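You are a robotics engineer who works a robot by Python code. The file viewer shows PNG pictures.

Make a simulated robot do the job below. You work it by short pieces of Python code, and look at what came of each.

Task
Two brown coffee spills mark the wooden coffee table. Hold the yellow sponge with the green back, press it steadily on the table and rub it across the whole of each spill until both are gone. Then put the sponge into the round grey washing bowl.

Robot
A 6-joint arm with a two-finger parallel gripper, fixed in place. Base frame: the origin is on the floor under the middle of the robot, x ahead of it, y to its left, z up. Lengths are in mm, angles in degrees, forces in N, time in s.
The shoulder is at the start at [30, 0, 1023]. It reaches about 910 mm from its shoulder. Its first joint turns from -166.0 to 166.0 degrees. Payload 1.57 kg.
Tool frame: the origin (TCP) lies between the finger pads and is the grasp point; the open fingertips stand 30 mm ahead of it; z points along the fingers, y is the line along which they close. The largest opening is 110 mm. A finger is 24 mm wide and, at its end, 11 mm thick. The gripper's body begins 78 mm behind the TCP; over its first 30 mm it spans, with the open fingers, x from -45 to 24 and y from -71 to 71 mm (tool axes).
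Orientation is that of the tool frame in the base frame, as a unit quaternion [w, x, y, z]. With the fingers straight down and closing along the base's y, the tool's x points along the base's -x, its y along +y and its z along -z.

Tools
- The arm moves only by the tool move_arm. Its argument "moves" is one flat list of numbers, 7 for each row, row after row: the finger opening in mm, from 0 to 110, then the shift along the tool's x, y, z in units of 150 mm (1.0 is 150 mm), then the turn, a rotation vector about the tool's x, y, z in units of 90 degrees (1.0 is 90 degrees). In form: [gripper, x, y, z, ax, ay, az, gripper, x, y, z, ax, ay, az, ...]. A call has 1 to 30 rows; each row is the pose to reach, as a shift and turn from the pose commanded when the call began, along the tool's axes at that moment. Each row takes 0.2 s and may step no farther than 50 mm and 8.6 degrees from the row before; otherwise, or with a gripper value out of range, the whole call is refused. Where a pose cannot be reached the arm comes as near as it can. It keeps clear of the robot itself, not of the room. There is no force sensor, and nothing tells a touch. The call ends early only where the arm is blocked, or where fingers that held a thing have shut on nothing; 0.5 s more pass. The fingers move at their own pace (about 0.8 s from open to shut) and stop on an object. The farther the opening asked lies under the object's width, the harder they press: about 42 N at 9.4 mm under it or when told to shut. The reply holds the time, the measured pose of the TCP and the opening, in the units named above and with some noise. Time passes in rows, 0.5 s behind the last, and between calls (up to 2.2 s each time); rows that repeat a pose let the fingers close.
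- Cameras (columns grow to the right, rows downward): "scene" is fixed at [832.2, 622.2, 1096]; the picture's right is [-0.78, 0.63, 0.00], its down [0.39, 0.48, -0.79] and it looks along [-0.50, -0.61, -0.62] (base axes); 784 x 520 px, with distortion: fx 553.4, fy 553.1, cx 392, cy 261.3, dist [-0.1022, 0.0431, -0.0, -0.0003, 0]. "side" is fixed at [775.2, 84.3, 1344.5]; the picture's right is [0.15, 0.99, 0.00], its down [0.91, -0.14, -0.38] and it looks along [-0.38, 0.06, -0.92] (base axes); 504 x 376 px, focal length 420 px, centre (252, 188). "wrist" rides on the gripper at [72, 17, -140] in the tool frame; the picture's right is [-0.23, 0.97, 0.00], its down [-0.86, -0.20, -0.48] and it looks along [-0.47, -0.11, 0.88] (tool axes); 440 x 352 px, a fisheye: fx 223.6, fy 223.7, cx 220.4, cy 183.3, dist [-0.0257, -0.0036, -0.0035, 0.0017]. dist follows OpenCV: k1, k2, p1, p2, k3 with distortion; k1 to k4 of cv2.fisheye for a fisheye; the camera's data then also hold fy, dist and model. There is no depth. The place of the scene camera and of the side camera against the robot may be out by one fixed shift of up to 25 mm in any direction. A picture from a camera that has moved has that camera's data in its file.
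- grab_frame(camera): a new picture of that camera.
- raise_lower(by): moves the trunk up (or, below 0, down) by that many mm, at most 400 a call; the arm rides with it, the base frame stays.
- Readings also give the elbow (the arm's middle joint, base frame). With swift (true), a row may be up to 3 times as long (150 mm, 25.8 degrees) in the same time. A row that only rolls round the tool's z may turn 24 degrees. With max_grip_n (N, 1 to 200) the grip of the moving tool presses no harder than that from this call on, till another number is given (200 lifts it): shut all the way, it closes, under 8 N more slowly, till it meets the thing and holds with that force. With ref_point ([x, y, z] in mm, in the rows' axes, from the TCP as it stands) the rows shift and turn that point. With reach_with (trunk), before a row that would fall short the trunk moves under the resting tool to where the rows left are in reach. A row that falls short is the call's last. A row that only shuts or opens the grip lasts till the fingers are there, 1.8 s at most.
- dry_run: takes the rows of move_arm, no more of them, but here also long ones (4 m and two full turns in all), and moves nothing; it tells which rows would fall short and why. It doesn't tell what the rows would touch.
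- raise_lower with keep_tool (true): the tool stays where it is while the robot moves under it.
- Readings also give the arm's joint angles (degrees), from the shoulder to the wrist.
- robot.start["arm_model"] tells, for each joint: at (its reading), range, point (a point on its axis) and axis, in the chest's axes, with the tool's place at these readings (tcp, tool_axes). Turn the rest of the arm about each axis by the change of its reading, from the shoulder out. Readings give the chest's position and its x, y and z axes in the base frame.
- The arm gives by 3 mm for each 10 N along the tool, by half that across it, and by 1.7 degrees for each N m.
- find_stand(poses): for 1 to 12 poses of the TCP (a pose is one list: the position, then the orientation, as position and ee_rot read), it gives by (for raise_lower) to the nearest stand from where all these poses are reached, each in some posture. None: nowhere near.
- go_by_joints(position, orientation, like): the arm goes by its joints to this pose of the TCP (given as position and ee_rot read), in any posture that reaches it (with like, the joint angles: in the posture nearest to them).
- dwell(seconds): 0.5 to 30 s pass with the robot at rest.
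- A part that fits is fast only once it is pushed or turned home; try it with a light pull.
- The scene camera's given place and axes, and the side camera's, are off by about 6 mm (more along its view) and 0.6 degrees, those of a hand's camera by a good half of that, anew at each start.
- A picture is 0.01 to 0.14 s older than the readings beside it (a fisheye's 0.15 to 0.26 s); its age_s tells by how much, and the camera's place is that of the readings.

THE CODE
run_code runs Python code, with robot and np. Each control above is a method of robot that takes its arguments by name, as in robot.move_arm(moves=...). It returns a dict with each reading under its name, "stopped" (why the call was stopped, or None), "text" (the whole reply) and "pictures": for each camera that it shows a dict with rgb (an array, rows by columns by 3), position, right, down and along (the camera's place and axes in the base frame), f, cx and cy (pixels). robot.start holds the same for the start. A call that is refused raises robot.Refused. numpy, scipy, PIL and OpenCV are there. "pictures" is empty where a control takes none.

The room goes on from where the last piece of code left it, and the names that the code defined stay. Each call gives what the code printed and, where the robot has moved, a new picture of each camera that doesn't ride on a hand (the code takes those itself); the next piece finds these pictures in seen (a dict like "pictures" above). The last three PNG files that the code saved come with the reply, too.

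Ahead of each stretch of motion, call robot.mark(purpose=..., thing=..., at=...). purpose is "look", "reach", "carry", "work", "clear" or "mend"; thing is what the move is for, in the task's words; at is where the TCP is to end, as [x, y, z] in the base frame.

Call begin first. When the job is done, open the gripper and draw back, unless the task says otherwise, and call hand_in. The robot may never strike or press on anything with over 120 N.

Request:
begin()

```text
The code runs in /workdir/runs/start0.
time_s: 0.0
position: [284.8, 377.8, 725.6]
ee_rot: [0.0, 0.001, 1.0, -0.001]
finger_gap: 109.9
joint angles: [-56.0, 46.8, 0.0, 105.4, -8.3, 32.2, 47.9]
elbow: [183.9, 230.5, 1234.2]
trunk travel left (down, up): [-16.0, 574.0]
chest position: [-1.3, 1.1, 1023.3]
chest axes: [[1.0, -0.0004, 0.0], [0.0004, 1.0, 0.0], [0.0, 0.0, 1.0]]
at 0 s; pictures: scene, side
```

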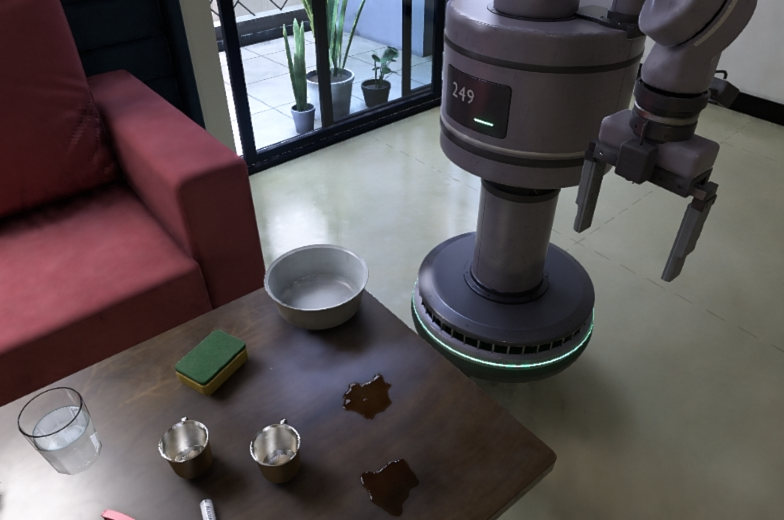

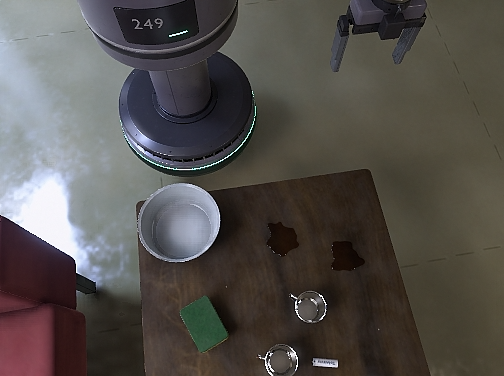

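```python
import cv2, json
from PIL import Image
S=robot.start
for k,v in S.items():
    if k!='pictures': print(k, v)
for c,p in S['pictures'].items():
    print(c,{k:(v if k!='rgb' else v.shape) for k,v in p.items()})
w=robot.grab_frame(camera='wrist')
print(w['text'])
p=w['pictures']['wrist']
print({k:(v if k!='rgb' else v.shape) for k,v in p.items()})
def save(rgb,name,s=2,box=None):
    im=Image.fromarray(np.asarray(rgb).astype(np.uint8))
    if box: im=im.crop(box)
    im=im.resize((int(im.width*s),int(im.height*s)),Image.LANCZOS); im.save(name)
save(S['pictures']['scene']['rgb'],'a.png',2)
save(S['pictures']['side']['rgb'],'b.png',3)
save(p['rgb'],'c.png',2)
```

```text
stopped None
text time_s: 0.0
position: [284.8, 377.8, 725.6]
ee_rot: [0.0, 0.001, 1.0, -0.001]
finger_gap: 109.9
joint angles: [-56.0, 46.8, 0.0, 105.4, -8.3, 32.2, 47.9]
elbow: [183.9, 230.5, 1234.2]
trunk travel left (down, up): [-16.0, 574.0]
chest position: [-1.3, 1.1, 1023.3]
chest axes: [[1.0, -0.0004, 0.0], [0.0004, 1.0, 0.0], [0.0, 0.0, 1.0]]
time_s 0.0
position [284.8, 377.8, 725.6]
ee_rot [0.0, 0.001, 1.0, -0.001]
finger_gap 109.9
joint angles [-56.0, 46.8, 0.0, 105.4, -8.3, 32.2, 47.9]
elbow [183.9, 230.5, 1234.2]
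trunk travel left (down, up) [-16.0, 574.0]
chest position [-1.3, 1.1, 1023.3]
chest axes [[1.0, -0.0004, 0.0], [0.0004, 1.0, 0.0], [0.0, 0.0, 1.0]]
arm_model {'at': [-56.03, 46.75, 0.0, 105.44, -8.28, 32.22, 47.89], 'range': [[-164.0, 164.0], [-84.0, 118.0], [0.0, 0.0], [2.0, 147.0], [-164.0, 164.0], [-164.0, 164.0], [-172.0, 172.0]], 'point': [[30.0, 0.0, -161.9], [30.0, 0.0, 0.0], [71.9, 62.2, 70.5], [183.7, 228.1, 208.6], [228.1, 294.1, 135.9], [284.3, 377.4, -54.6], [284.3, 377.4, -124.6]], 'axis': [[0.0, 0.0, -1.0], [-0.8293, 0.5588, 0.0], [0.0, 0.0, 0.0], [-0.8293, 0.5588, 0.0], [0.2607, 0.3869, -0.8845], [-0.6418, 0.581, -0.5005], [0.0004, -0.0002, -1.0]], 'slides': [False, False, False, False, False, False, False], 'tcp': [284.4, 377.4, -297.6], 'tool_axes': [[-1.0, 0.0006, -0.0004], [0.0006, 1.0, -0.0002], [0.0004, -0.0002, -1.0]]}
scene {'position': array([ 832.2,  622.2, 1096. ]), 'right': array([-0.7778,  0.6286,  0.    ]), 'down': array([ 0.3869,  0.4787, -0.7882]), 'along': array([-0.4954, -0.613 , -0.6155]), 'f': 553.4, 'cx': 392.0, 'cy': 261.3, 'fy': 553.1, 'dist': array([-0.1022,  0.0431, -0.    , -0.0003,  0.    ]), 'model': 'radial', 'age_s': 0.021, 'rgb': (520, 784, 3)}
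wrist {'position': array([213.3, 393.6, 864.6]), 'right': array([2.290e-01, 9.734e-01, 4.000e-04]), 'down': array([ 0.8546, -0.2012,  0.4786]), 'along': array([ 0.4659, -0.1093, -0.878 ]), 'f': 223.6, 'cx': 220.4, 'cy': 183.3, 'fy': 223.7, 'dist': array([-0.0257, -0.0036, -0.0035,  0.0017]), 'model': 'fisheye', 'age_s': 0.192, 'rgb': (352, 440, 3)}
side {'position': array([ 775.2,   84.3, 1344.5]), 'right': array([0.1544, 0.988 , 0.    ]), 'down': array([ 0.9137, -0.1428, -0.3804]), 'along': array([-0.3759,  0.0587, -0.9248]), 'f': 419.7, 'cx': 252.0, 'cy': 188.0, 'age_s': 0.045, 'rgb': (376, 504, 3)}
taken
{'position': array([213.3, 393.6, 864.6]), 'right': array([2.290e-01, 9.734e-01, 4.000e-04]), 'down': array([ 0.8546, -0.2012,  0.4786]), 'along': array([ 0.4659, -0.1093, -0.878 ]), 'f': 223.6, 'cx': 220.4, 'cy': 183.3, 'fy': 223.7, 'dist': array([-0.0257, -0.0036, -0.0035,  0.0017]), 'model': 'fisheye', 'age_s': 0.192, 'rgb': (352, 440, 3)}
at 0 s; pictures: a.png, b.png, c.png
```

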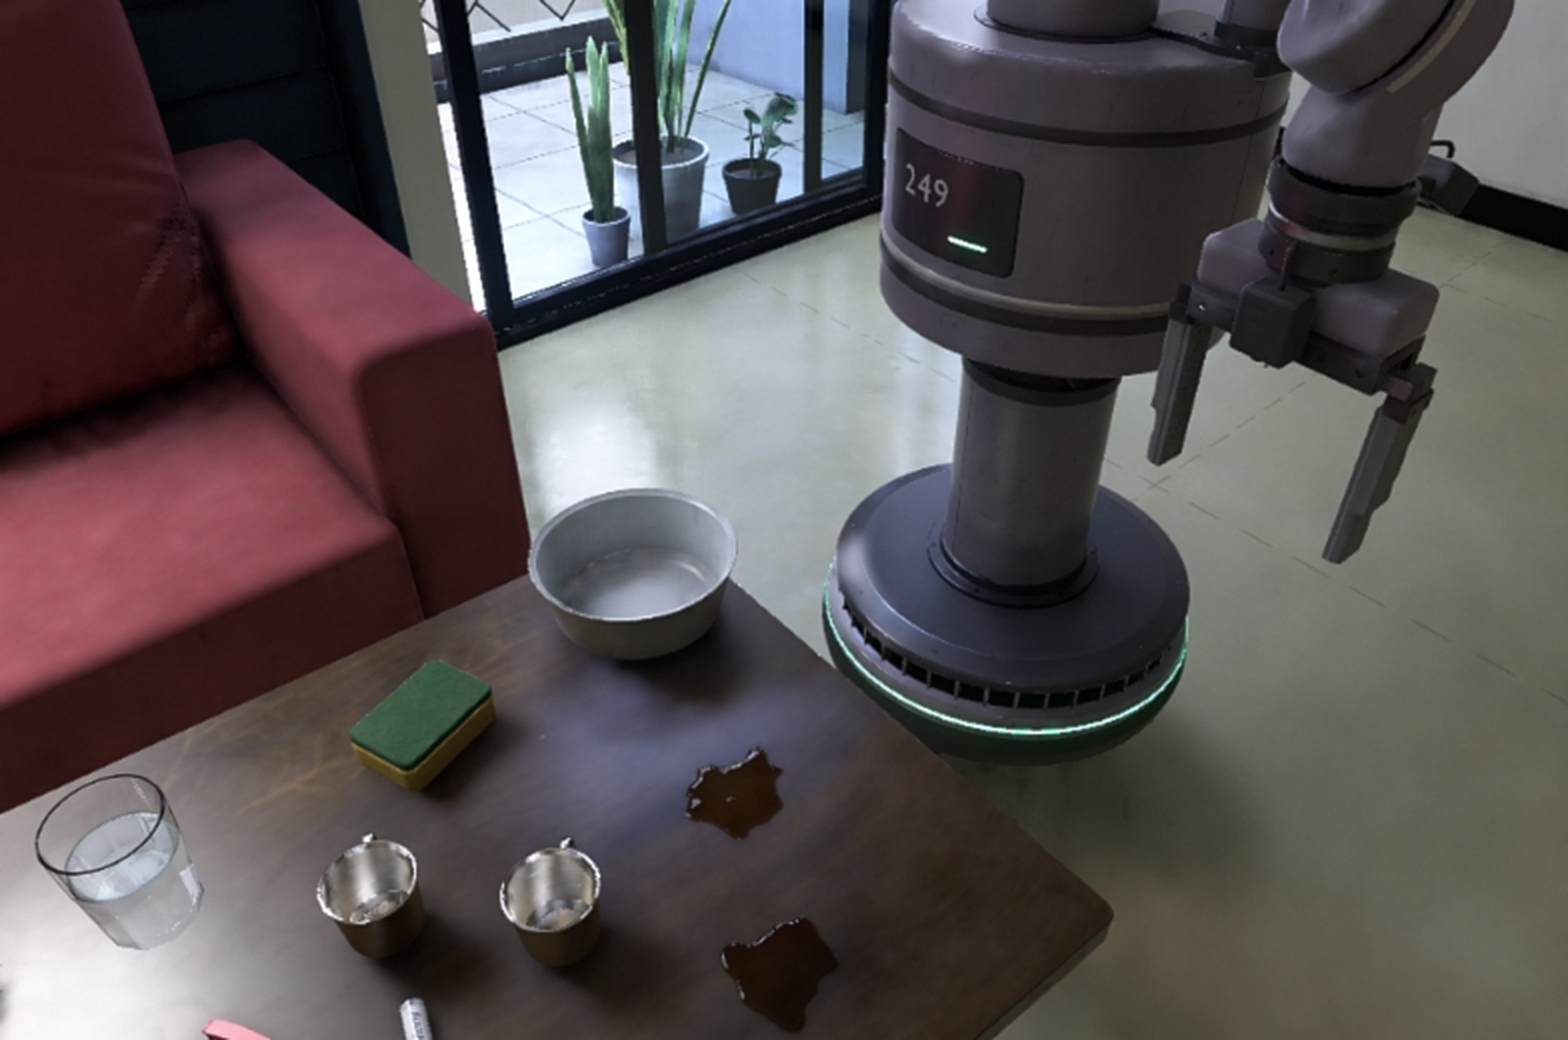

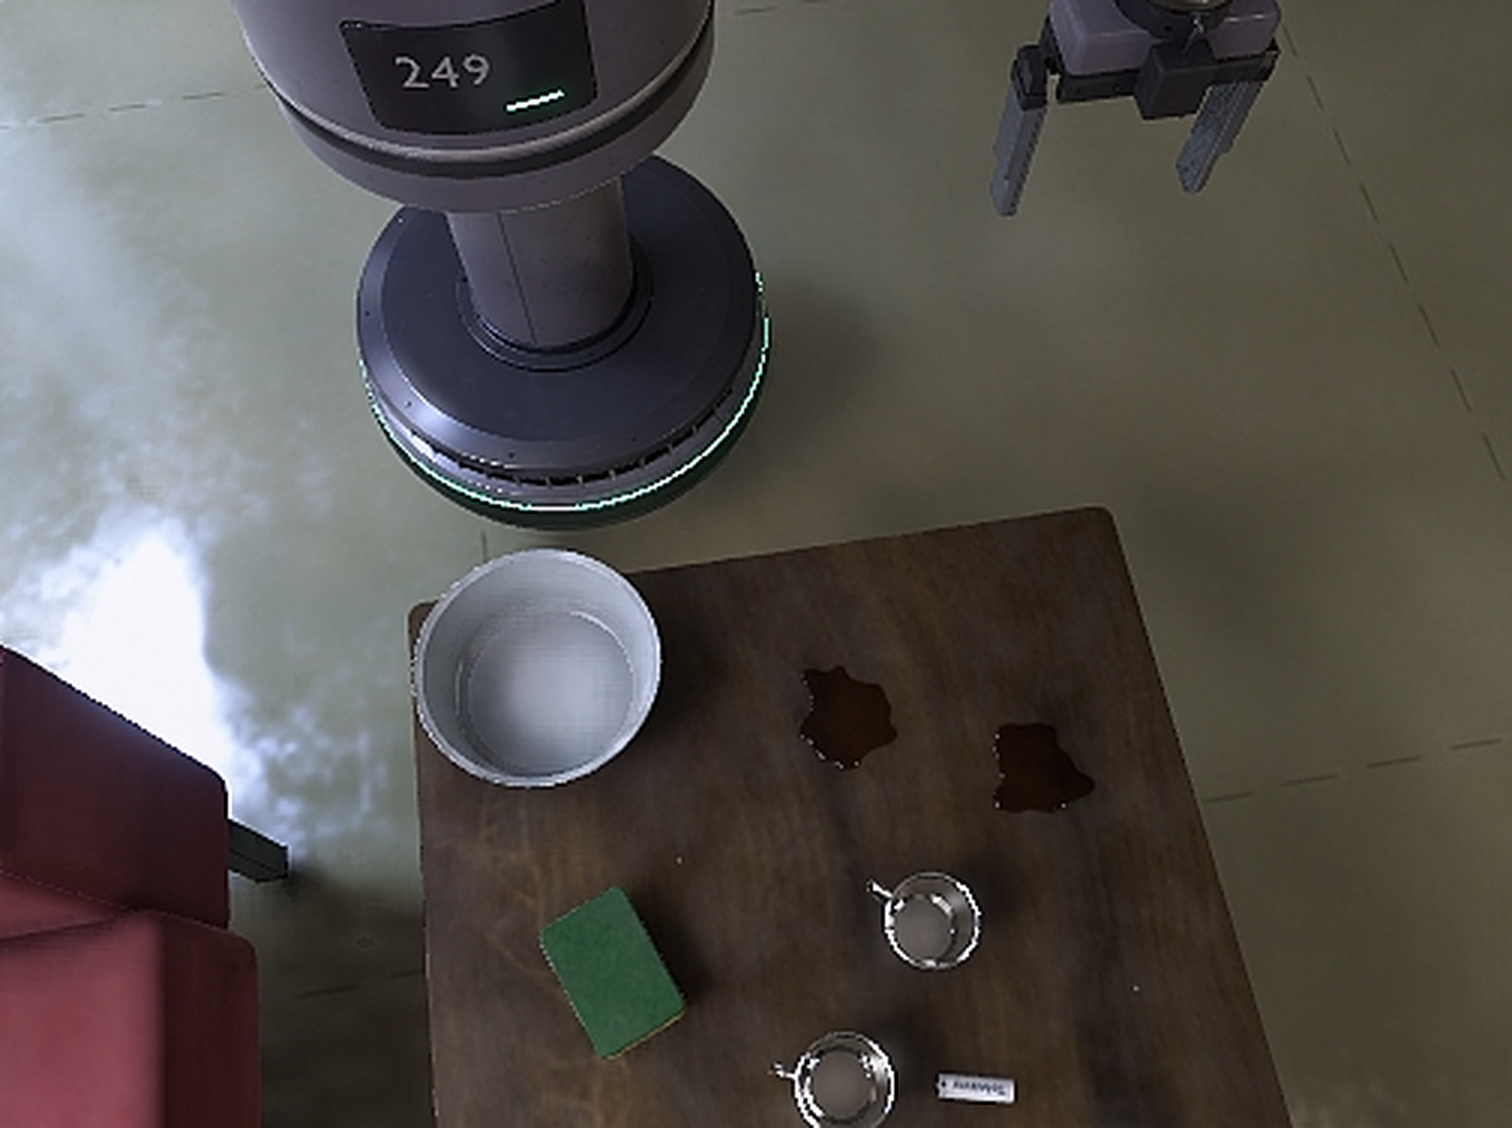

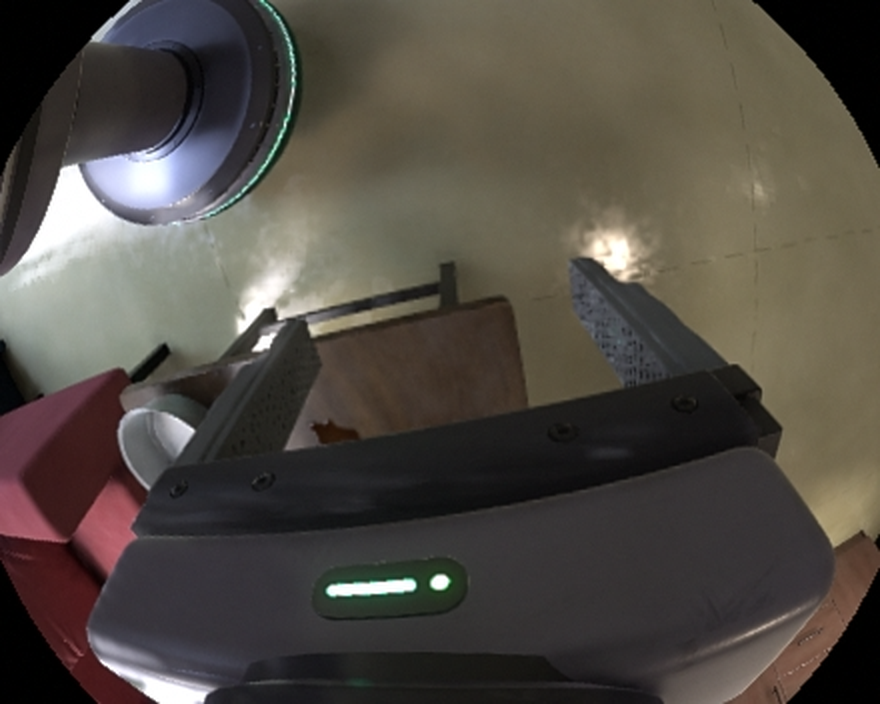

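```python
from scipy.spatial.transform import Rotation as Rot
from scipy.optimize import least_squares
def Kof(p): return np.array([[p['f'],0,p['cx']],[0,p.get('fy',p['f']),p['cy']],[0,0,1.]])
def Rof(p):
    M=np.array([p['right'],p['down'],p['along']],float).T
    u,s,vt=np.linalg.svd(M); return u@vt
def ray(p,uv):
    uv=np.array(uv,float).reshape(-1,1,2)
    if p.get('model')=='fisheye': n=cv2.fisheye.undistortPoints(uv,Kof(p),np.array(p['dist'],float))
    elif 'dist' in p: n=cv2.undistortPoints(uv,Kof(p),np.array(p['dist'],float))
    else: n=cv2.undistortPoints(uv,Kof(p),np.zeros(5))
    n=n.reshape(-1,2); d=np.c_[n,np.ones(len(n))]@Rof(p).T
    return d/np.linalg.norm(d,axis=1,keepdims=True)
def proj(p,X):
    X=np.array(X,float).reshape(-1,3); c=(X-np.array(p['position']))@Rof(p)
    if p.get('model')=='fisheye': uv,_=cv2.fisheye.projectPoints(c.reshape(-1,1,3),np.zeros(3),np.zeros(3),Kof(p),np.array(p['dist'],float))
    else: uv,_=cv2.projectPoints(c,np.zeros(3),np.zeros(3),Kof(p),np.array(p.get('dist',np.zeros(5)),float))
    return uv.reshape(-1,2)
def onz(p,uv,z):
    d=ray(p,uv); o=np.array(p['position'],float); return o+d*((z-o[2])/d[:,2:3])
def tri(obs):
    A=np.zeros((3,3));b=np.zeros(3)
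    L=[]
    for p,uv in obs:
        d=ray(p,uv)[0];o=np.array(p['position'],float);M=np.eye(3)-np.outer(d,d);A+=M;b+=M@o;L.append((M,o))
    X=np.linalg.solve(A,b); return X,[round(float(np.linalg.norm(M@(X-o))),1) for M,o in L]
from PIL import ImageDraw
def zoom(rgb,box,s,gamma=1.0,step=10,pts=None):
    a=np.asarray(rgb).astype(float)/255; a=(a**gamma*255).astype(np.uint8)
    im=Image.fromarray(a).crop(box); im=im.resize((im.width*s,im.height*s),Image.BICUBIC)
    d=ImageDraw.Draw(im)
    for x in range((box[0]//step+1)*step,box[2],step):
        X=(x-box[0]+.5)*s; d.line([X,0,X,6],fill='cyan'); d.text((X-8,8),str(x),fill='cyan')
    for y in range((box[1]//step+1)*step,box[3],step):
        Y=(y-box[1]+.5)*s; d.line([0,Y,6,Y],fill='cyan'); d.text((8,Y-5),str(y),fill='cyan')
    if pts is not None:
        for u,v in pts:
            X=(u-box[0]+.5)*s;Y=(v-box[1]+.5)*s; d.ellipse([X-2,Y-2,X+2,Y+2],fill='red')
    return im
def hcat(ims,name):
    W=sum(i.width for i in ims);H=max(i.height for i in ims);o=Image.new('RGB',(W,H));x=0
    for i in ims: o.paste(i,(x,0));x+=i.width
    o.save(name)
def avg(cam,n=6):
    ps=[robot.grab_frame(camera=cam)['pictures'][cam] for _ in range(n)]
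    p=dict(ps[-1]); p['rgb']=np.mean([q['rgb'].astype(float) for q in ps],0).round().astype(np.uint8)
    for k in ['position','right','down','along']: p[k]=np.mean([q[k] for q in ps],0)
    return p
sc0=avg('scene');sd0=avg('side');wr0=avg('wrist')
hcat([zoom(sc0['rgb'],(165,318,260,405),8,.7),zoom(sd0['rgb'],(170,285,240,362),9,.7)],'a.png')
hcat([zoom(sc0['rgb'],(330,360,435,520),6,.7),zoom(sd0['rgb'],(255,160,385,285),7,.6)],'b.png')
hcat([zoom(sc0['rgb'],(560,170,730,295),5,.7),zoom(sd0['rgb'],(320,10,430,85),7,.7)],'c.png')
```

```text
at 0 s; pictures: a.png, b.png, c.png
```

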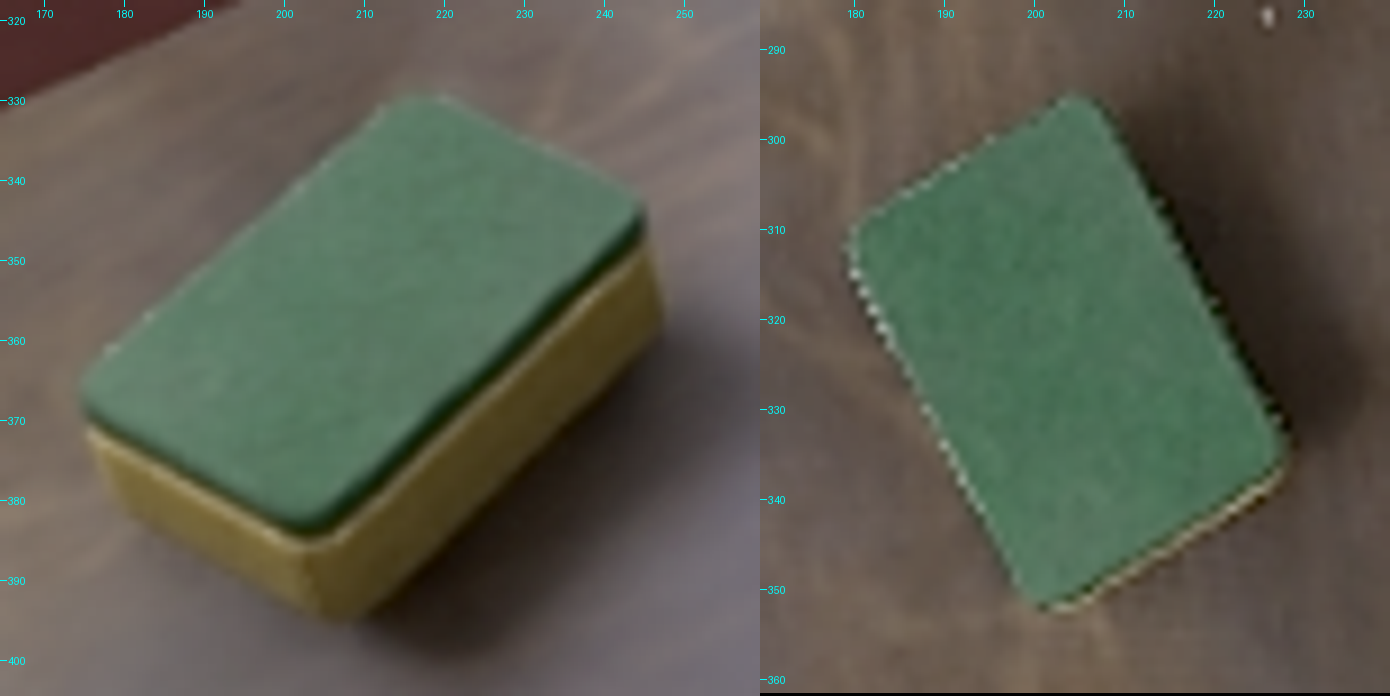

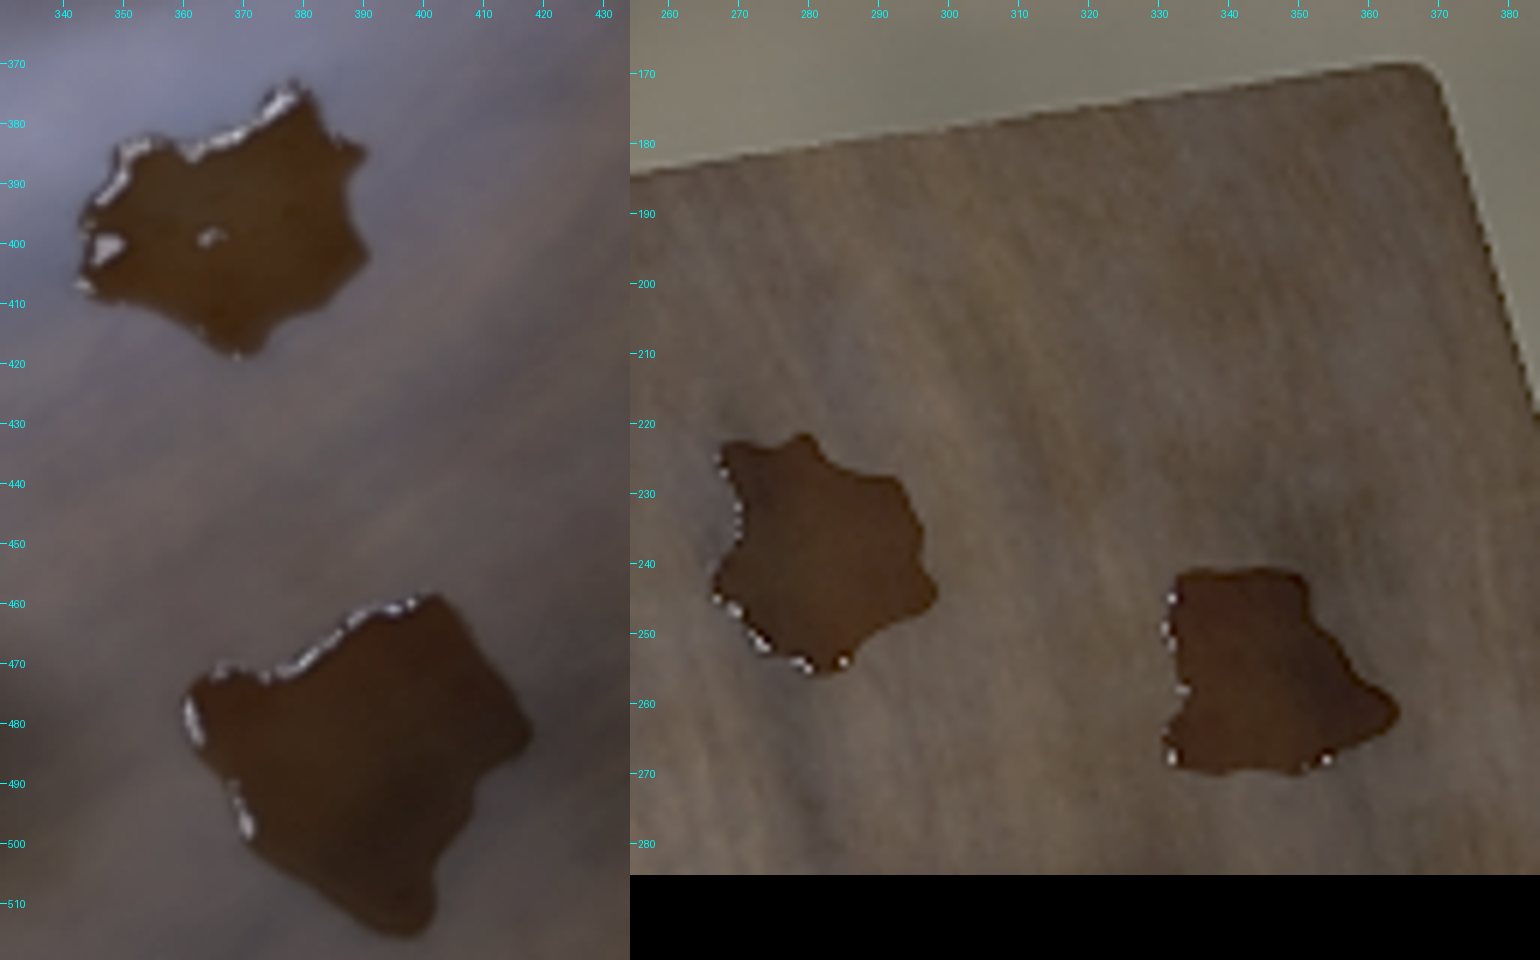

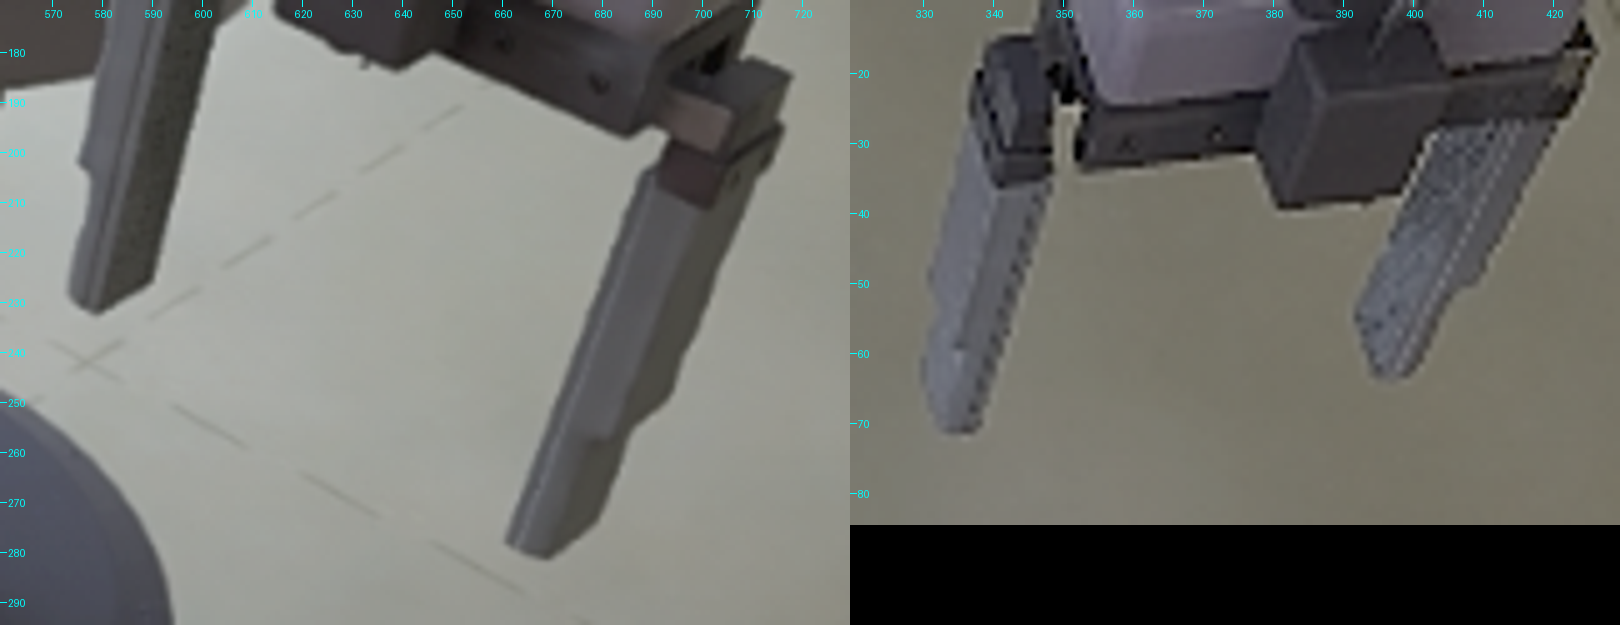

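```python
np.set_printoptions(precision=1,suppress=True,linewidth=150)
P0=np.array(S['position'])
# fingertip front corners
for nm,X in [('R in front',P0+[12,-55,-30]),('R in back',P0+[-12,-55,-30]),('R out front',P0+[12,-66,-30]),('L in front',P0+[12,55,-30]),('L in back',P0+[-12,55,-30]),('L out front',P0+[12,66,-30]),('L out back',P0+[-12,66,-30])]:
    print(nm,X,proj(sc0,X),proj(sd0,X),proj(wr0,X))
pairs={'Rtip in front':((579,232.3),(337.5,71.2)),'Ltip in front':((660.6,278.3),(394.5,63.8)),'Ltip out front':((669,281.5),(399.3,63.3)),
'spA':((216.8,327.3),(178.2,310.3)),'spB':((246.8,342.3),(205.8,293.3)),'spC':((203,384.3),(229.3,336)),'spD':((172.3,366.8),(200.3,353.8)),
's1a':((379,373),(267.3,222.5)),'s1b':((390.7,384.5),(279.7,221.3)),'s1c':((391,402),(293,228)),'s1d':((370,419),(298.3,245)),
's2a':((402,458.5),(333,241.3)),'s2b':((418,482),(350.7,241.5)),'s2c':((398,515.7),(364.3,261.5)),'s2d':((361,474),(331.5,269)),
'corner':((556.3,457.5),(368,169.3)),'speck':((271,368.6),(226,286.3))}
T={}
for k,(a,b) in pairs.items():
    T[k],e=tri([(sc0,a),(sd0,b)]);print(k,T[k],e)
hcat([zoom(wr0['rgb'],(130,120,310,235),7,.7)],'a.png')
hcat([zoom(sc0['rgb'],(490,410,570,520),7,.7),zoom(sc0['rgb'],(250,230,380,380),5,.7)],'b.png')
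```

```text
R in front [296.8 322.8 695.6] [[571.7 233.9]] [[337.5  69.4]] [[164.5 188.6]]
R in back [272.8 322.8 695.6] [[582.8 227.2]] [[334.6  59.3]] [[155.3 164.7]]
R out front [296.8 311.8 695.6] [[564.7 230. ]] [[331.8  70.2]] [[153.6 191. ]]
L in front [296.8 432.8 695.6] [[648.6 276.6]] [[393.8  62.1]] [[287.8 162.8]]
L in back [272.8 432.8 695.6] [[659.2 268.5]] [[390.3  52.2]] [[284.6 136.2]]
L out front [296.8 443.8 695.6] [[657.  281.4]] [[399.4  61.4]] [[299.8 160.4]]
L out back [272.8 443.8 695.6] [[667.5 273. ]] [[395.8  51.5]] [[297.2 133.9]]
Rtip in front [293.1 325.9 694. ] [5.8, 5.8]
Ltip in front [290.  440.5 690. ] [6.0, 6.0]
Ltip out front [290.  450.2 690.9] [6.8, 6.8]
spA [657.2 -48.2 466.3] [2.0, 2.0]
spB [632.8  10.4 464.1] [1.2, 1.2]
spC [723.   46.9 464.6] [0.7, 0.7]
spD [746.5 -13.2 465.2] [1.0, 1.0]
s1a [490.3 164.4 427.3] [1.7, 1.7]
s1b [490.9 193.2 426.6] [2.5, 2.5]
s1c [511.7 220.1 427.7] [2.3, 2.3]
s1d [553.1 224.1 426.5] [1.5, 1.5]
s2a [557.3 302.9 425.6] [0.7, 0.7]
s2b [563.2 342.6 424.1] [1.0, 1.0]
s2c [612.4 361.6 422.5] [0.5, 0.5]
s2d [616.1 286.  424.5] [2.2, 2.2]
corner [388.1 432.9 413.1] [3.4, 3.4]
speck [618.8  52.1 429.2] [1.6, 1.6]
at 0 s; pictures: a.png, b.png
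```

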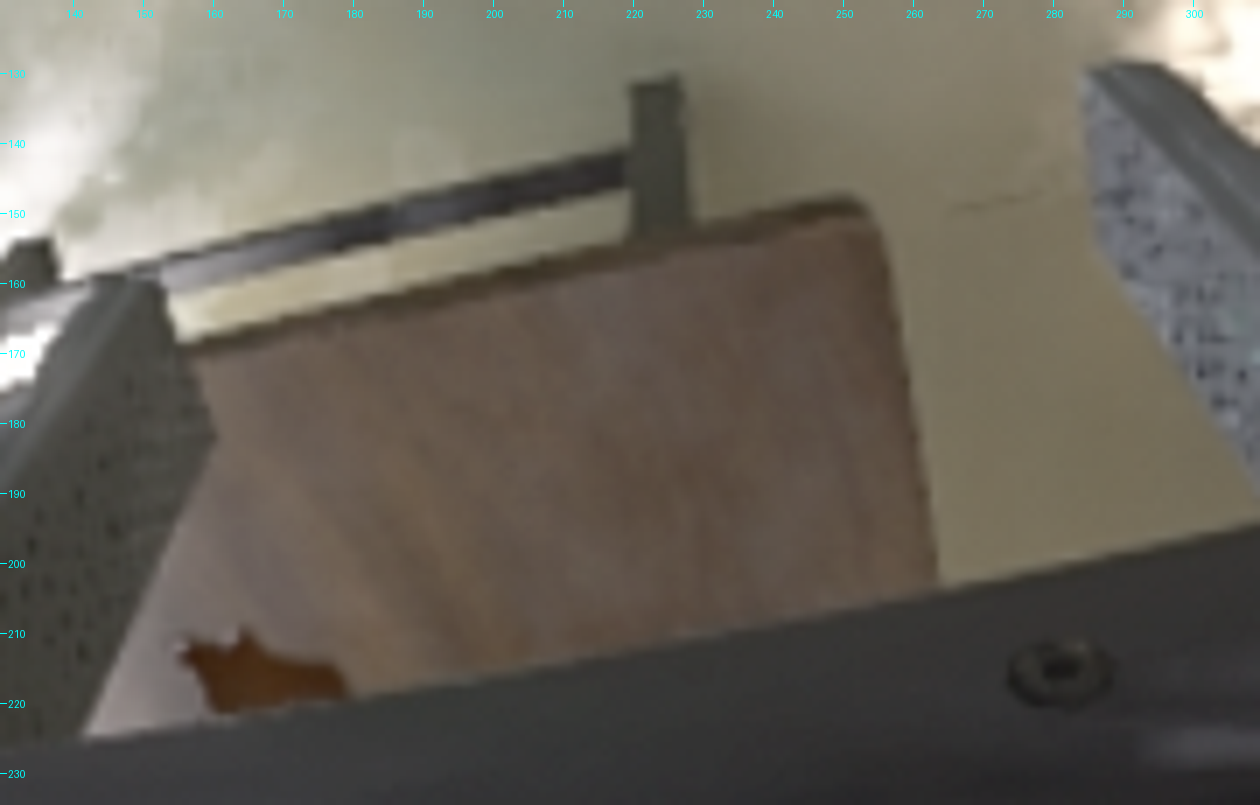

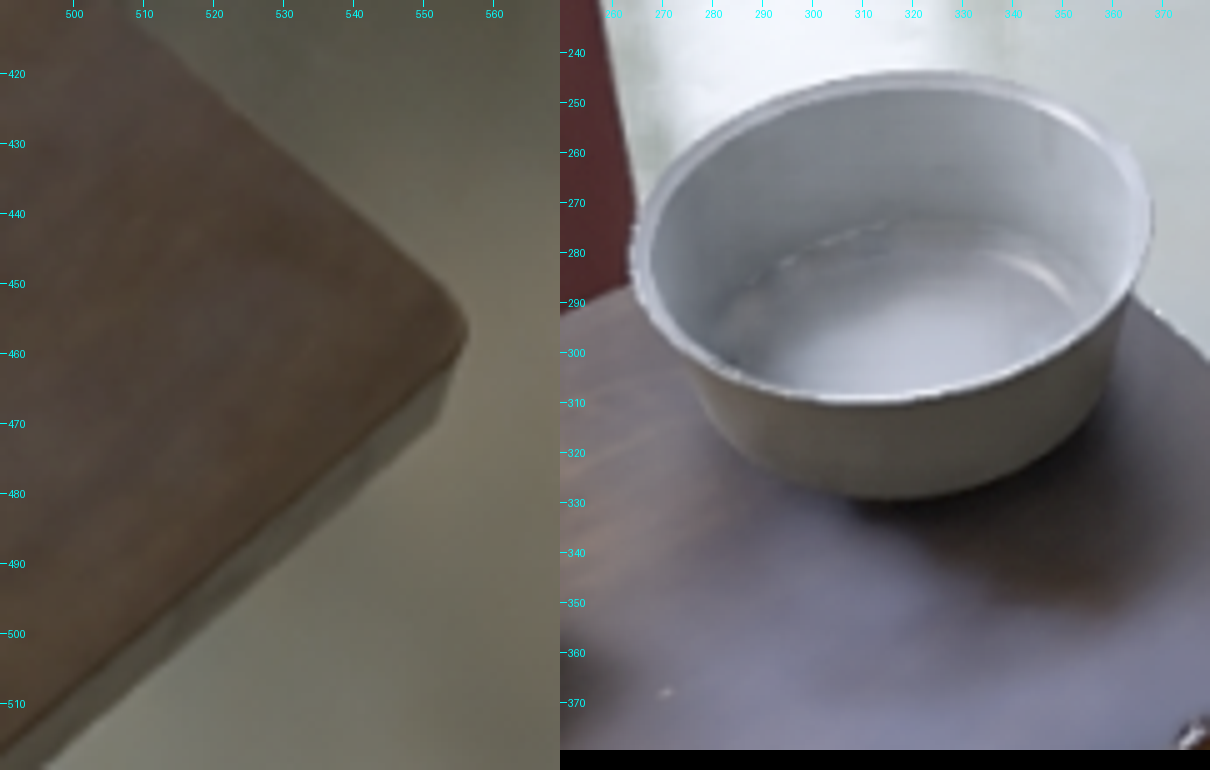

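```python
def circfit(obs,x0):
    def f(x):
        r=[]
        for p,uv in obs:
            Q=onz(p,uv,x[2]); r+=list(np.linalg.norm(Q[:,:2]-x[:2],axis=1)-x[3])
        return r
    s=least_squares(f,x0); return s.x,np.std(s.fun)
bowl_sc=[(263.4,283),(322,243.5),(368,273),(310,310.5),(280,254.5),(350,249.5),(350,299.5),(275,301)]
bowl_sd=np.array([(415,675),(545,548),(662,660),(530,787),(450,585),(625,578),(625,748),(450,755)])/3-.33
print('bowl',circfit([(sc0,bowl_sc),(sd0,bowl_sd)],[450,0,500,85]))
c1sc=np.array([(500,890),(552,847),(602,888),(550,933)])/2-.25; c1sd=np.array([(884,920),(932,872),(981,920),(932,969)])/3-.33
c2sc=np.array([(317,885),(372,839),(418,878),(365,925)])/2-.25; c2sd=np.array([(794,1083),(845,1032),(895,1083)])/3-.33
print('cup1',circfit([(sc0,c1sc),(sd0,c1sd)],[680,220,480,30]))
print('cup2',circfit([(sc0,c2sc),(sd0,c2sd)],[780,150,480,30]))
print('glass base',onz(sc0,(76,452),428),'rim',onz(sc0,(50,412),540))
def Rtool(yaw,tilt):
    R0=np.diag([-1.,1,-1])
    return Rot.from_euler('z',yaw,degrees=True).as_matrix()@Rot.from_euler('y',-tilt,degrees=True).as_matrix()@R0
def quat(R):
    q=Rot.from_matrix(R).as_quat(); return [float(q[3]),float(q[0]),float(q[1]),float(q[2])]
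def Rq(q): return Rot.from_quat([q[1],q[2],q[3],q[0]]).as_matrix()
AM=S['arm_model']
def fk(q,chest=np.array([0,0,1023.3])):
    R=np.eye(3);t=np.zeros(3)
    for i in range(7):
        a=np.array(AM['axis'][i]); 
        if np.linalg.norm(a)<.5: continue
        Ri=Rot.from_rotvec(a/np.linalg.norm(a)*np.radians(q[i]-AM['at'][i])).as_matrix();p=np.array(AM['point'][i])
        t=t+R@(p-Ri@p);R=R@Ri
    return R@np.array(AM['tcp'])+t+chest, R@np.array(AM['tool_axes']).T
idx=[0,1,3,4,5,6]
def ik(P,R,q0=None):
    q0=np.array(AM['at'] if q0 is None else q0,float)
    def f(x):
        q=np.zeros(7);q[idx]=x;p,r=fk(q); return np.r_[p-P,300*Rot.from_matrix(r@R.T).as_rotvec()]
    rg=np.array(AM['range'])[idx]
    s=least_squares(f,q0[idx],bounds=(rg[:,0],rg[:,1]));q=np.zeros(7);q[idx]=s.x
    return q,round(float(np.linalg.norm(s.fun)),1)
print(Rtool(21.7,30)*100)
for tilt in [0,15,20,25,30,35]:
    R=Rtool(21.7,tilt)
    print('tilt',tilt)
    L=[]
    for nm,c in [('sponge',(690,0,452)),('above',(680,0,520)),('s1',(520,190,452)),('s2far',(620,370,452)),('s2up',(600,340,540)),('bowl',(460,-20,460))]:
        P=np.array(c)-R[:,2]*17
        L.append(list(map(float,P))+quat(R))
        print('  ',nm,*ik(P,R))
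    print(robot.find_stand(poses=L)['text'])
```

```text
bowl (array([479.2, -24.7, 500.9,  88.2]), np.float64(2.1324239420129043))
cup1 (array([694.2, 214.4, 484.9,  32. ]), np.float64(0.5672853702750739))
cup2 (array([785.5, 138.4, 487.6,  32.3]), np.float64(0.4329532503974672))
glass base [[910.5  16.4 428. ]] rim [[908.2  38.  540. ]]
[[-80.5 -37.   46.5]
 [-32.   92.9  18.5]
 [-50.    0.  -86.6]]
tilt 0
   sponge [  0.  110.1   0.   12.6 -16.2  60.2 -37.9] 53.5
   above [  0.  104.8   0.   12.6 -19.4  70.3 -41.1] 23.9
   s1 [-21.2  92.4   0.   58.9  -8.5  33.3  -9. ] 0.0
   s2far [-32.1 109.4   0.   12.6 -15.4  57.7  -5. ] 80.6
   s2up [-30.8 102.9   0.   12.6 -20.   71.9 -10.8] 28.8
   bowl [  2.7  83.3   0.   87.8  -2.6  10.3 -27. ] 0.0
by: None
tilt 15
   sponge [  2.3 112.4   0.   12.6  -3.1  47.  -42.5] 12.2
   above [  2.4  92.2   0.   43.8   2.7  35.8 -42.8] 0.0
   s1 [-21.1  87.6   0.   78.  -12.9  -0.8  12.8] 0.0
   s2far [-33.1 111.7   0.   12.6 -15.9  43.7   3.1] 37.0
   s2up [-31.8  90.6   0.   43.1 -14.4  36.8   4.6] 0.0
   bowl [  7.   83.    0.   99.1 -20.5 -19.5   1.5] 0.0
by: None
tilt 20
   sponge [  3.3 113.4   0.   12.6   3.1  42.4 -46. ] 0.2
   above [  3.3  89.4   0.   52.4  16.8  25.  -51.7] 0.0
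   s1 [-21.1  87.5   0.   82.2   1.6 -11.3   3.5] 0.0
   s2far [-33.5 112.7   0.   12.6 -17.   38.4   7. ] 24.1
   s2up [-32.2  87.2   0.   52.9 -16.2  23.8  13.5] 0.0
   bowl [  8.7  84.    0.  101.5 -17.  -28.8   0.8] 0.0
by: None
tilt 25
   sponge [   4.2  104.5    0.    34.2 -143.2  -24.6  133.6] 0.0
   above [   4.2   87.8    0.    58.8 -130.2  -17.4  116.2] 0.0
   s1 [-21.1  88.1   0.   85.6   4.6 -21.5   5.7] 0.0
   s2far [-34.  113.9   0.   12.6 -19.   32.9  12. ] 12.3
   s2up [-32.6  85.3   0.   60.  -27.8  12.8  30.8] 0.0
   bowl [ 10.5  85.4   0.  103.2 -15.  -37.9   1.2] 0.0
by: None
tilt 30
   sponge [   5.1  102.5    0.    41.9 -117.6  -17.8  103.9] 0.0
   above [  5.2  87.2   0.   63.5 -94.9 -15.3  79.1] 0.0
   s1 [-21.   89.2   0.   88.1   7.3 -31.5   8.1] 0.0
   s2far [ -34.6  110.9    0.    22.1  164.   -21.4 -143.1] 4.2
   s2up [-33.   84.3   0.   65.6 -85.5   6.5  92. ] 0.0
   bowl [ 12.4  87.3   0.  104.3 -13.7 -46.6   2.1] 0.0
by: None
tilt 35
   sponge [  6.  102.    0.   46.7 -84.  -17.9  69.7] 0.0
   above [  6.2  87.3   0.   67.1 -64.1 -19.3  49.6] 0.0
   s1 [-21.   90.8   0.   89.7   9.9 -41.2  10.7] 0.0
   s2far [ -34.9  108.8    0.    29.7  136.5  -12.  -120.1] 0.0
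   s2up [-33.4  84.2   0.   69.8  41.9 -12.4 -25.5] 0.0
   bowl [ 14.5  89.6   0.  104.6 -12.9 -55.    3.2] 0.0
by: None
at 0 s; pictures: scene, side
```

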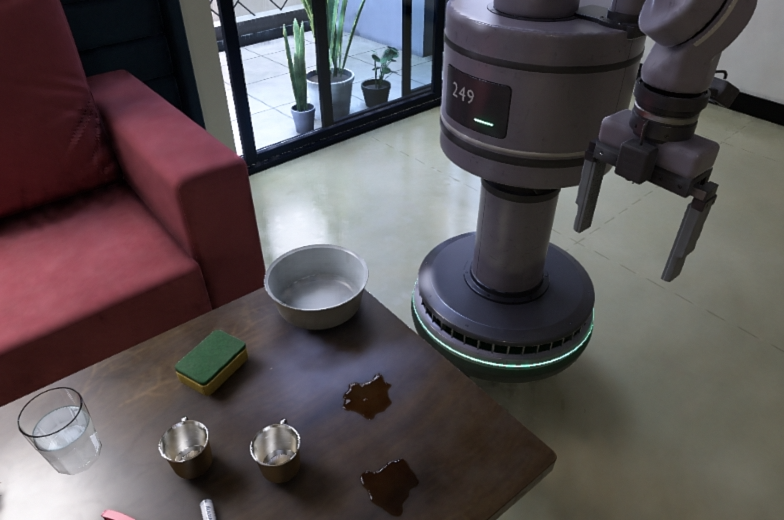

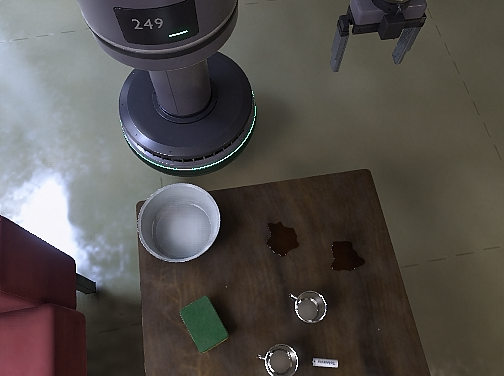

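```python
Pc=np.array(S['position'],float); Rc=Rq(S['ee_rot'])
def rows_of(poses,P=None,R=None):
    P=Pc if P is None else P; R=Rc if R is None else R
    out=[]
    for g,p,r in poses:
        out+=[float(g)]+list(map(float,R.T@(np.array(p)-P)/150))+list(map(float,Rot.from_matrix(R.T@r).as_rotvec(degrees=True)/90))
    return out
for tilt in [20,25,30,35,40,45,50]:
    R=Rtool(21.7,tilt);o=[]
    for nm,c in [('sponge',(690,0,452)),('s1',(520,190,452)),('s2',(585,320,452)),('s2far',(620,370,452)),('bowl',(478,-25,460))]:
        P=np.array(c)-R[:,2]*17
        o.append((nm,robot.find_stand(poses=[list(map(float,P))+quat(R)])['text']))
    print(tilt,o)
R=Rtool(21.7,30)
for c in [(690,0,452),(585,320,452),(620,370,452)]:
    r=robot.dry_run(moves=rows_of([(110,np.array(c)-R[:,2]*17+[0,0,80],R),(110,np.array(c)-R[:,2]*17,R)]));print(r)
```

```text
20 [('sponge', 'by: None'), ('s1', 'by: 0.0'), ('s2', 'by: None'), ('s2far', 'by: None'), ('bowl', 'by: 0.0')]
25 [('sponge', 'by: None'), ('s1', 'by: 0.0'), ('s2', 'by: 0.0'), ('s2far', 'by: None'), ('bowl', 'by: 0.0')]
30 [('sponge', 'by: None'), ('s1', 'by: 0.0'), ('s2', 'by: 0.0'), ('s2far', 'by: None'), ('bowl', 'by: 0.0')]
35 [('sponge', 'by: None'), ('s1', 'by: 0.0'), ('s2', 'by: 0.0'), ('s2far', 'by: None'), ('bowl', 'by: 0.0')]
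40 [('sponge', 'by: 0.0'), ('s1', 'by: 0.0'), ('s2', 'by: 0.0'), ('s2far', 'by: None'), ('bowl', 'by: 0.0')]
45 [('sponge', 'by: 0.0'), ('s1', 'by: 0.0'), ('s2', 'by: 0.0'), ('s2far', 'by: None'), ('bowl', 'by: 0.0')]
50 [('sponge', 'by: 0.0'), ('s1', 'by: 0.0'), ('s2', 'by: 0.0'), ('s2far', 'by: None'), ('bowl', 'by: 0.0')]
{'stopped': None, 'text': "would fall short: row 1, 2 (row 1: the arm can't take that pose from this posture; short by 238.0 mm and 15.0 degrees; another posture of the arm reaches the last pose; with reach_with the robot looks for a place from which the rows are in reach)", 'would fall short': "row 1, 2 (row 1: the arm can't take that pose from this posture; short by 238.0 mm and 15.0 degrees; another posture of the arm reaches the last pose; with reach_with the robot looks for a place from which the rows are in reach)", 'pictures': {}}
{'stopped': None, 'text': 'every row is in reach', 'every row is in reach': '', 'pictures': {}}
{'stopped': None, 'text': 'every row is in reach', 'every row is in reach': '', 'pictures': {}}
at 0 s; pictures: scene, side
```

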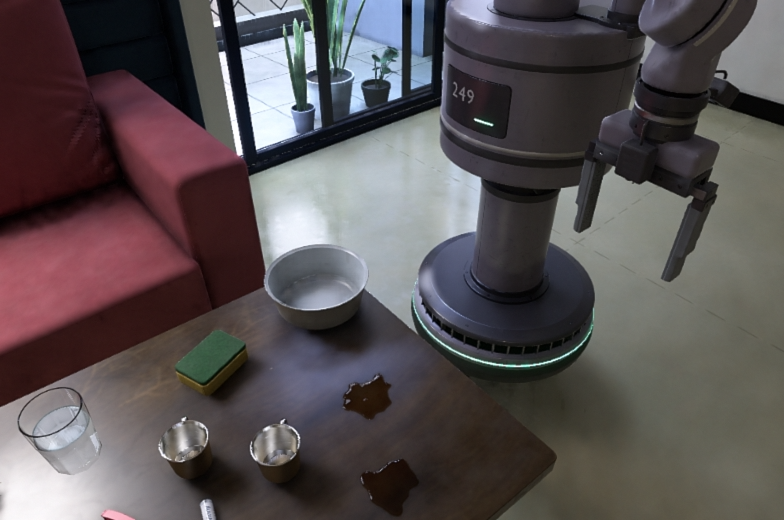

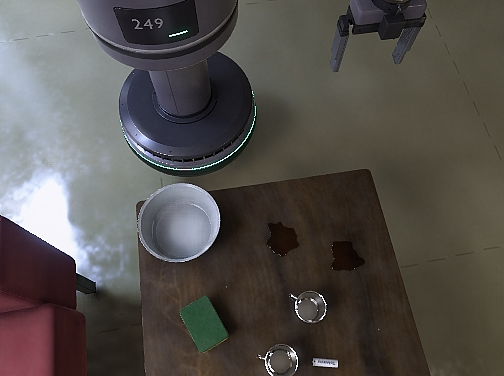

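```python
TILT=34
Rg=Rtool(21.7,TILT)
Pg=np.array([690,-3,452.])-Rg[:,2]*17
Ppre=Pg+np.array([-25*.929,-25*.37,80])
qpre,e=ik(Ppre,Rg,[6,87,0,67,-64,-19,50]);print(Ppre,qpre,e)
print(ik(Pg,Rg,qpre))
q0=np.array(AM['at'])
for s in np.linspace(0,1,11):
    p,r=fk(q0+(qpre-q0)*s);print(round(s,1),p,r[:,2]*100,p+r@[85,17,-133])
# straight rows for comparison
from scipy.spatial.transform import Slerp
N=18
poses=[]
for i in range(1,N+1):
    s=i/N; s=0.5*s+0.5*(s*s*(3-2*s)); p,r=fk(q0+(qpre-q0)*s); poses.append((110,p,r))
print(max(np.linalg.norm(poses[i][1]-poses[i-1][1]) for i in range(1,N)))
R1=Rtool(21,TILT);R2=Rtool(30,TILT)
ext=[(110,Pg,Rg),(110,Pg+[0,0,50],Rg),(110,np.array([530,188,500])-R1[:,2]*17,R1),(110,np.array([530,188,452])-R1[:,2]*17,R1),(110,np.array([595,322,452])-R2[:,2]*17,R2),(110,np.array([570,370,452])-R2[:,2]*17,R2),(110,np.array([620,280,452])-R2[:,2]*17,R2)]
print(robot.dry_run(moves=rows_of(poses+ext))['text'])
q=qpre
for g,p,r in ext:
    q,e=ik(p,r,q);print(q,e)
```

```text
[657.9 -15.8 546.1] [  7.5  84.    0.   72.3 -62.4 -19.9  46.6] 0.0
(array([  6.2, 102. ,   0. ,  45.7, -90.9, -17.6,  76.2]), 0.0)
0.0 [284.4 377.4 725.7] [   0.   -0. -100.] [199.4 394.5 858.7]
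0.1 [352.  361.6 707. ] [  8.3   2.5 -99.6] [255.8 373.5 832.8]
0.2 [415.5 338.2 689.2] [ 16.1   4.7 -98.6] [309.4 345.1 807.1]
0.3 [473.6 307.7 671.9] [ 23.2   6.7 -97. ] [358.9 309.8 781.6]
0.4 [525.3 271.1 654.8] [ 29.6   8.5 -95.1] [403.3 268.3 756.4]
0.5 [569.4 229.4 637.6] [ 35.2  10.2 -93. ] [441.5 221.5 731.3]
0.6 [605.4 183.6 620.3] [ 40.1  12.  -90.8] [472.7 170.4 706.4]
0.7 [632.5 134.9 602.5] [ 44.2  13.8 -88.6] [496.2 116.1 681.7]
0.8 [650.4  84.6 584.3] [ 47.5  15.9 -86.6] [511.6  59.9 657.2]
0.9 [658.8  34.  565.5] [ 50.1  18.1 -84.6] [518.5   2.9 632.9]
1.0 [657.9 -15.8 546.1] [ 52.   20.7 -82.9] [517.1 -53.5 608.8]
44.00199806992245
every row is in reach
[  6.2 102.    0.   45.7 -90.9 -17.6  76.2] 0.0
[  6.2  91.7   0.   59.2 -79.3 -17.6  64.3] 0.0
[-20.5  82.6   0.   96.1   9.2 -37.9   9.8] 0.0
[-20.5  90.6   0.   87.7   9.  -37.4   9.7] 0.0
[-29.6  98.4   0.   55.8   0.7  -9.5   3.7] 0.0
[-35.7  99.1   0.   53.9  27.1  -8.7 -17.9] 0.0
[-24.1  98.9   0.   54.5 -22.6  -9.1  22. ] 0.0
at 0 s; pictures: scene, side
```

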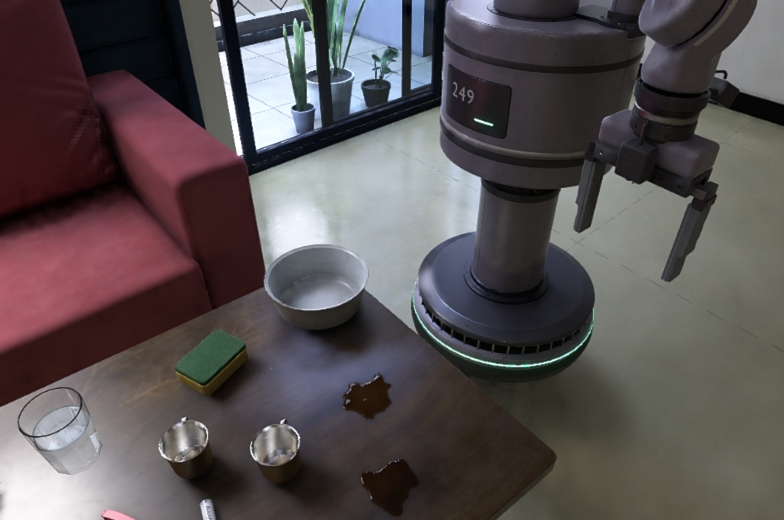

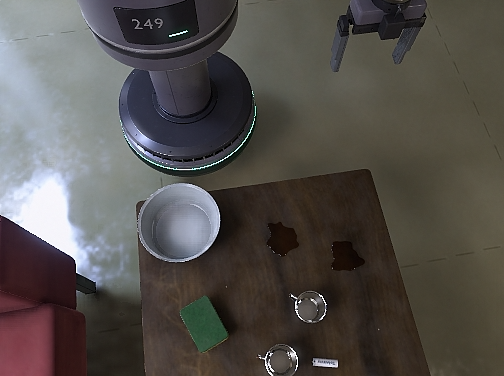

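```python
def wristline(qa,qb,Pa,Pb,N,g):
    out=[]
    for i in range(1,N+1):
        s=i/N; s=0.4*s+0.6*(s*s*(3-2*s)); q=qa+(qb-qa)*s; P=Pa+(Pb-Pa)*s
        def f(x):
            qq=q.copy();qq[[0,1,3]]=x;return fk(qq)[0]-P
        q[[0,1,3]]=least_squares(f,q[[0,1,3]]).x
        out.append((g,P,fk(q)[1]))
    return out
def steps(poses):
    L=[(0,Pc,Rc)]+list(poses)
    return max(np.linalg.norm(L[i][1]-L[i-1][1]) for i in range(1,len(L))),max(np.degrees(Rot.from_matrix(L[i][2]@L[i-1][2].T).magnitude()) for i in range(1,len(L)))
LOG=[]
def go(poses,**kw):
    global Pc,Rc,last
    r=robot.move_arm(moves=rows_of(poses),**kw); last=r
    Pc=np.array(poses[-1][1],float);Rc=poses[-1][2]
    print(r['text']);print('stopped',r['stopped'],'| cmd',Pc,'err',np.array(r['position'])-Pc,'rot err',Rot.from_matrix(Rq(r['ee_rot'])@Rc.T).as_rotvec(degrees=True))
    LOG.append((Pc.copy(),Rc.copy(),r['position'],r['ee_rot']))
    return r
poses=wristline(q0,qpre,Pc,Ppre,18,110)
d=robot.dry_run(moves=rows_of(poses+ext))['text'];print(steps(poses),d)
if d.startswith('every'):
    robot.mark(purpose='reach',thing='yellow sponge with the green back',at=[float(x) for x in Pg])
    r1=go(poses)
    sc1=avg('scene');sd1=avg('side');wr1=avg('wrist')
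    save(wr1['rgb'],'a.png',3)
```

```text
(np.float64(41.140951987569665), np.float64(3.3976105032772934)) every row is in reach
time_s: 4.1
position: [658.2, -16.0, 545.4]
ee_rot: [0.287, -0.181, 0.939, 0.056]
finger_gap: 109.9
joint angles: [7.6, 84.1, 0.0, 72.2, -63.3, -19.9, 47.4]
elbow: [373.3, -44.7, 1022.2]
joints allow a turn about the tool's z of: [120.0, -220.0]
trunk travel left (down, up): [-16.0, 574.0]
chest position: [-1.4, 1.1, 1023.3]
chest axes: [[1.0, 0.0, 0.0001], [0.0, 1.0, 0.0], [-0.0001, 0.0, 1.0]]
stopped None | cmd [657.9 -15.8 546.1] err [ 0.3 -0.2 -0.7] rot err [0.1 0.  0.1]
at 4 s; pictures: scene, side, a.png
```

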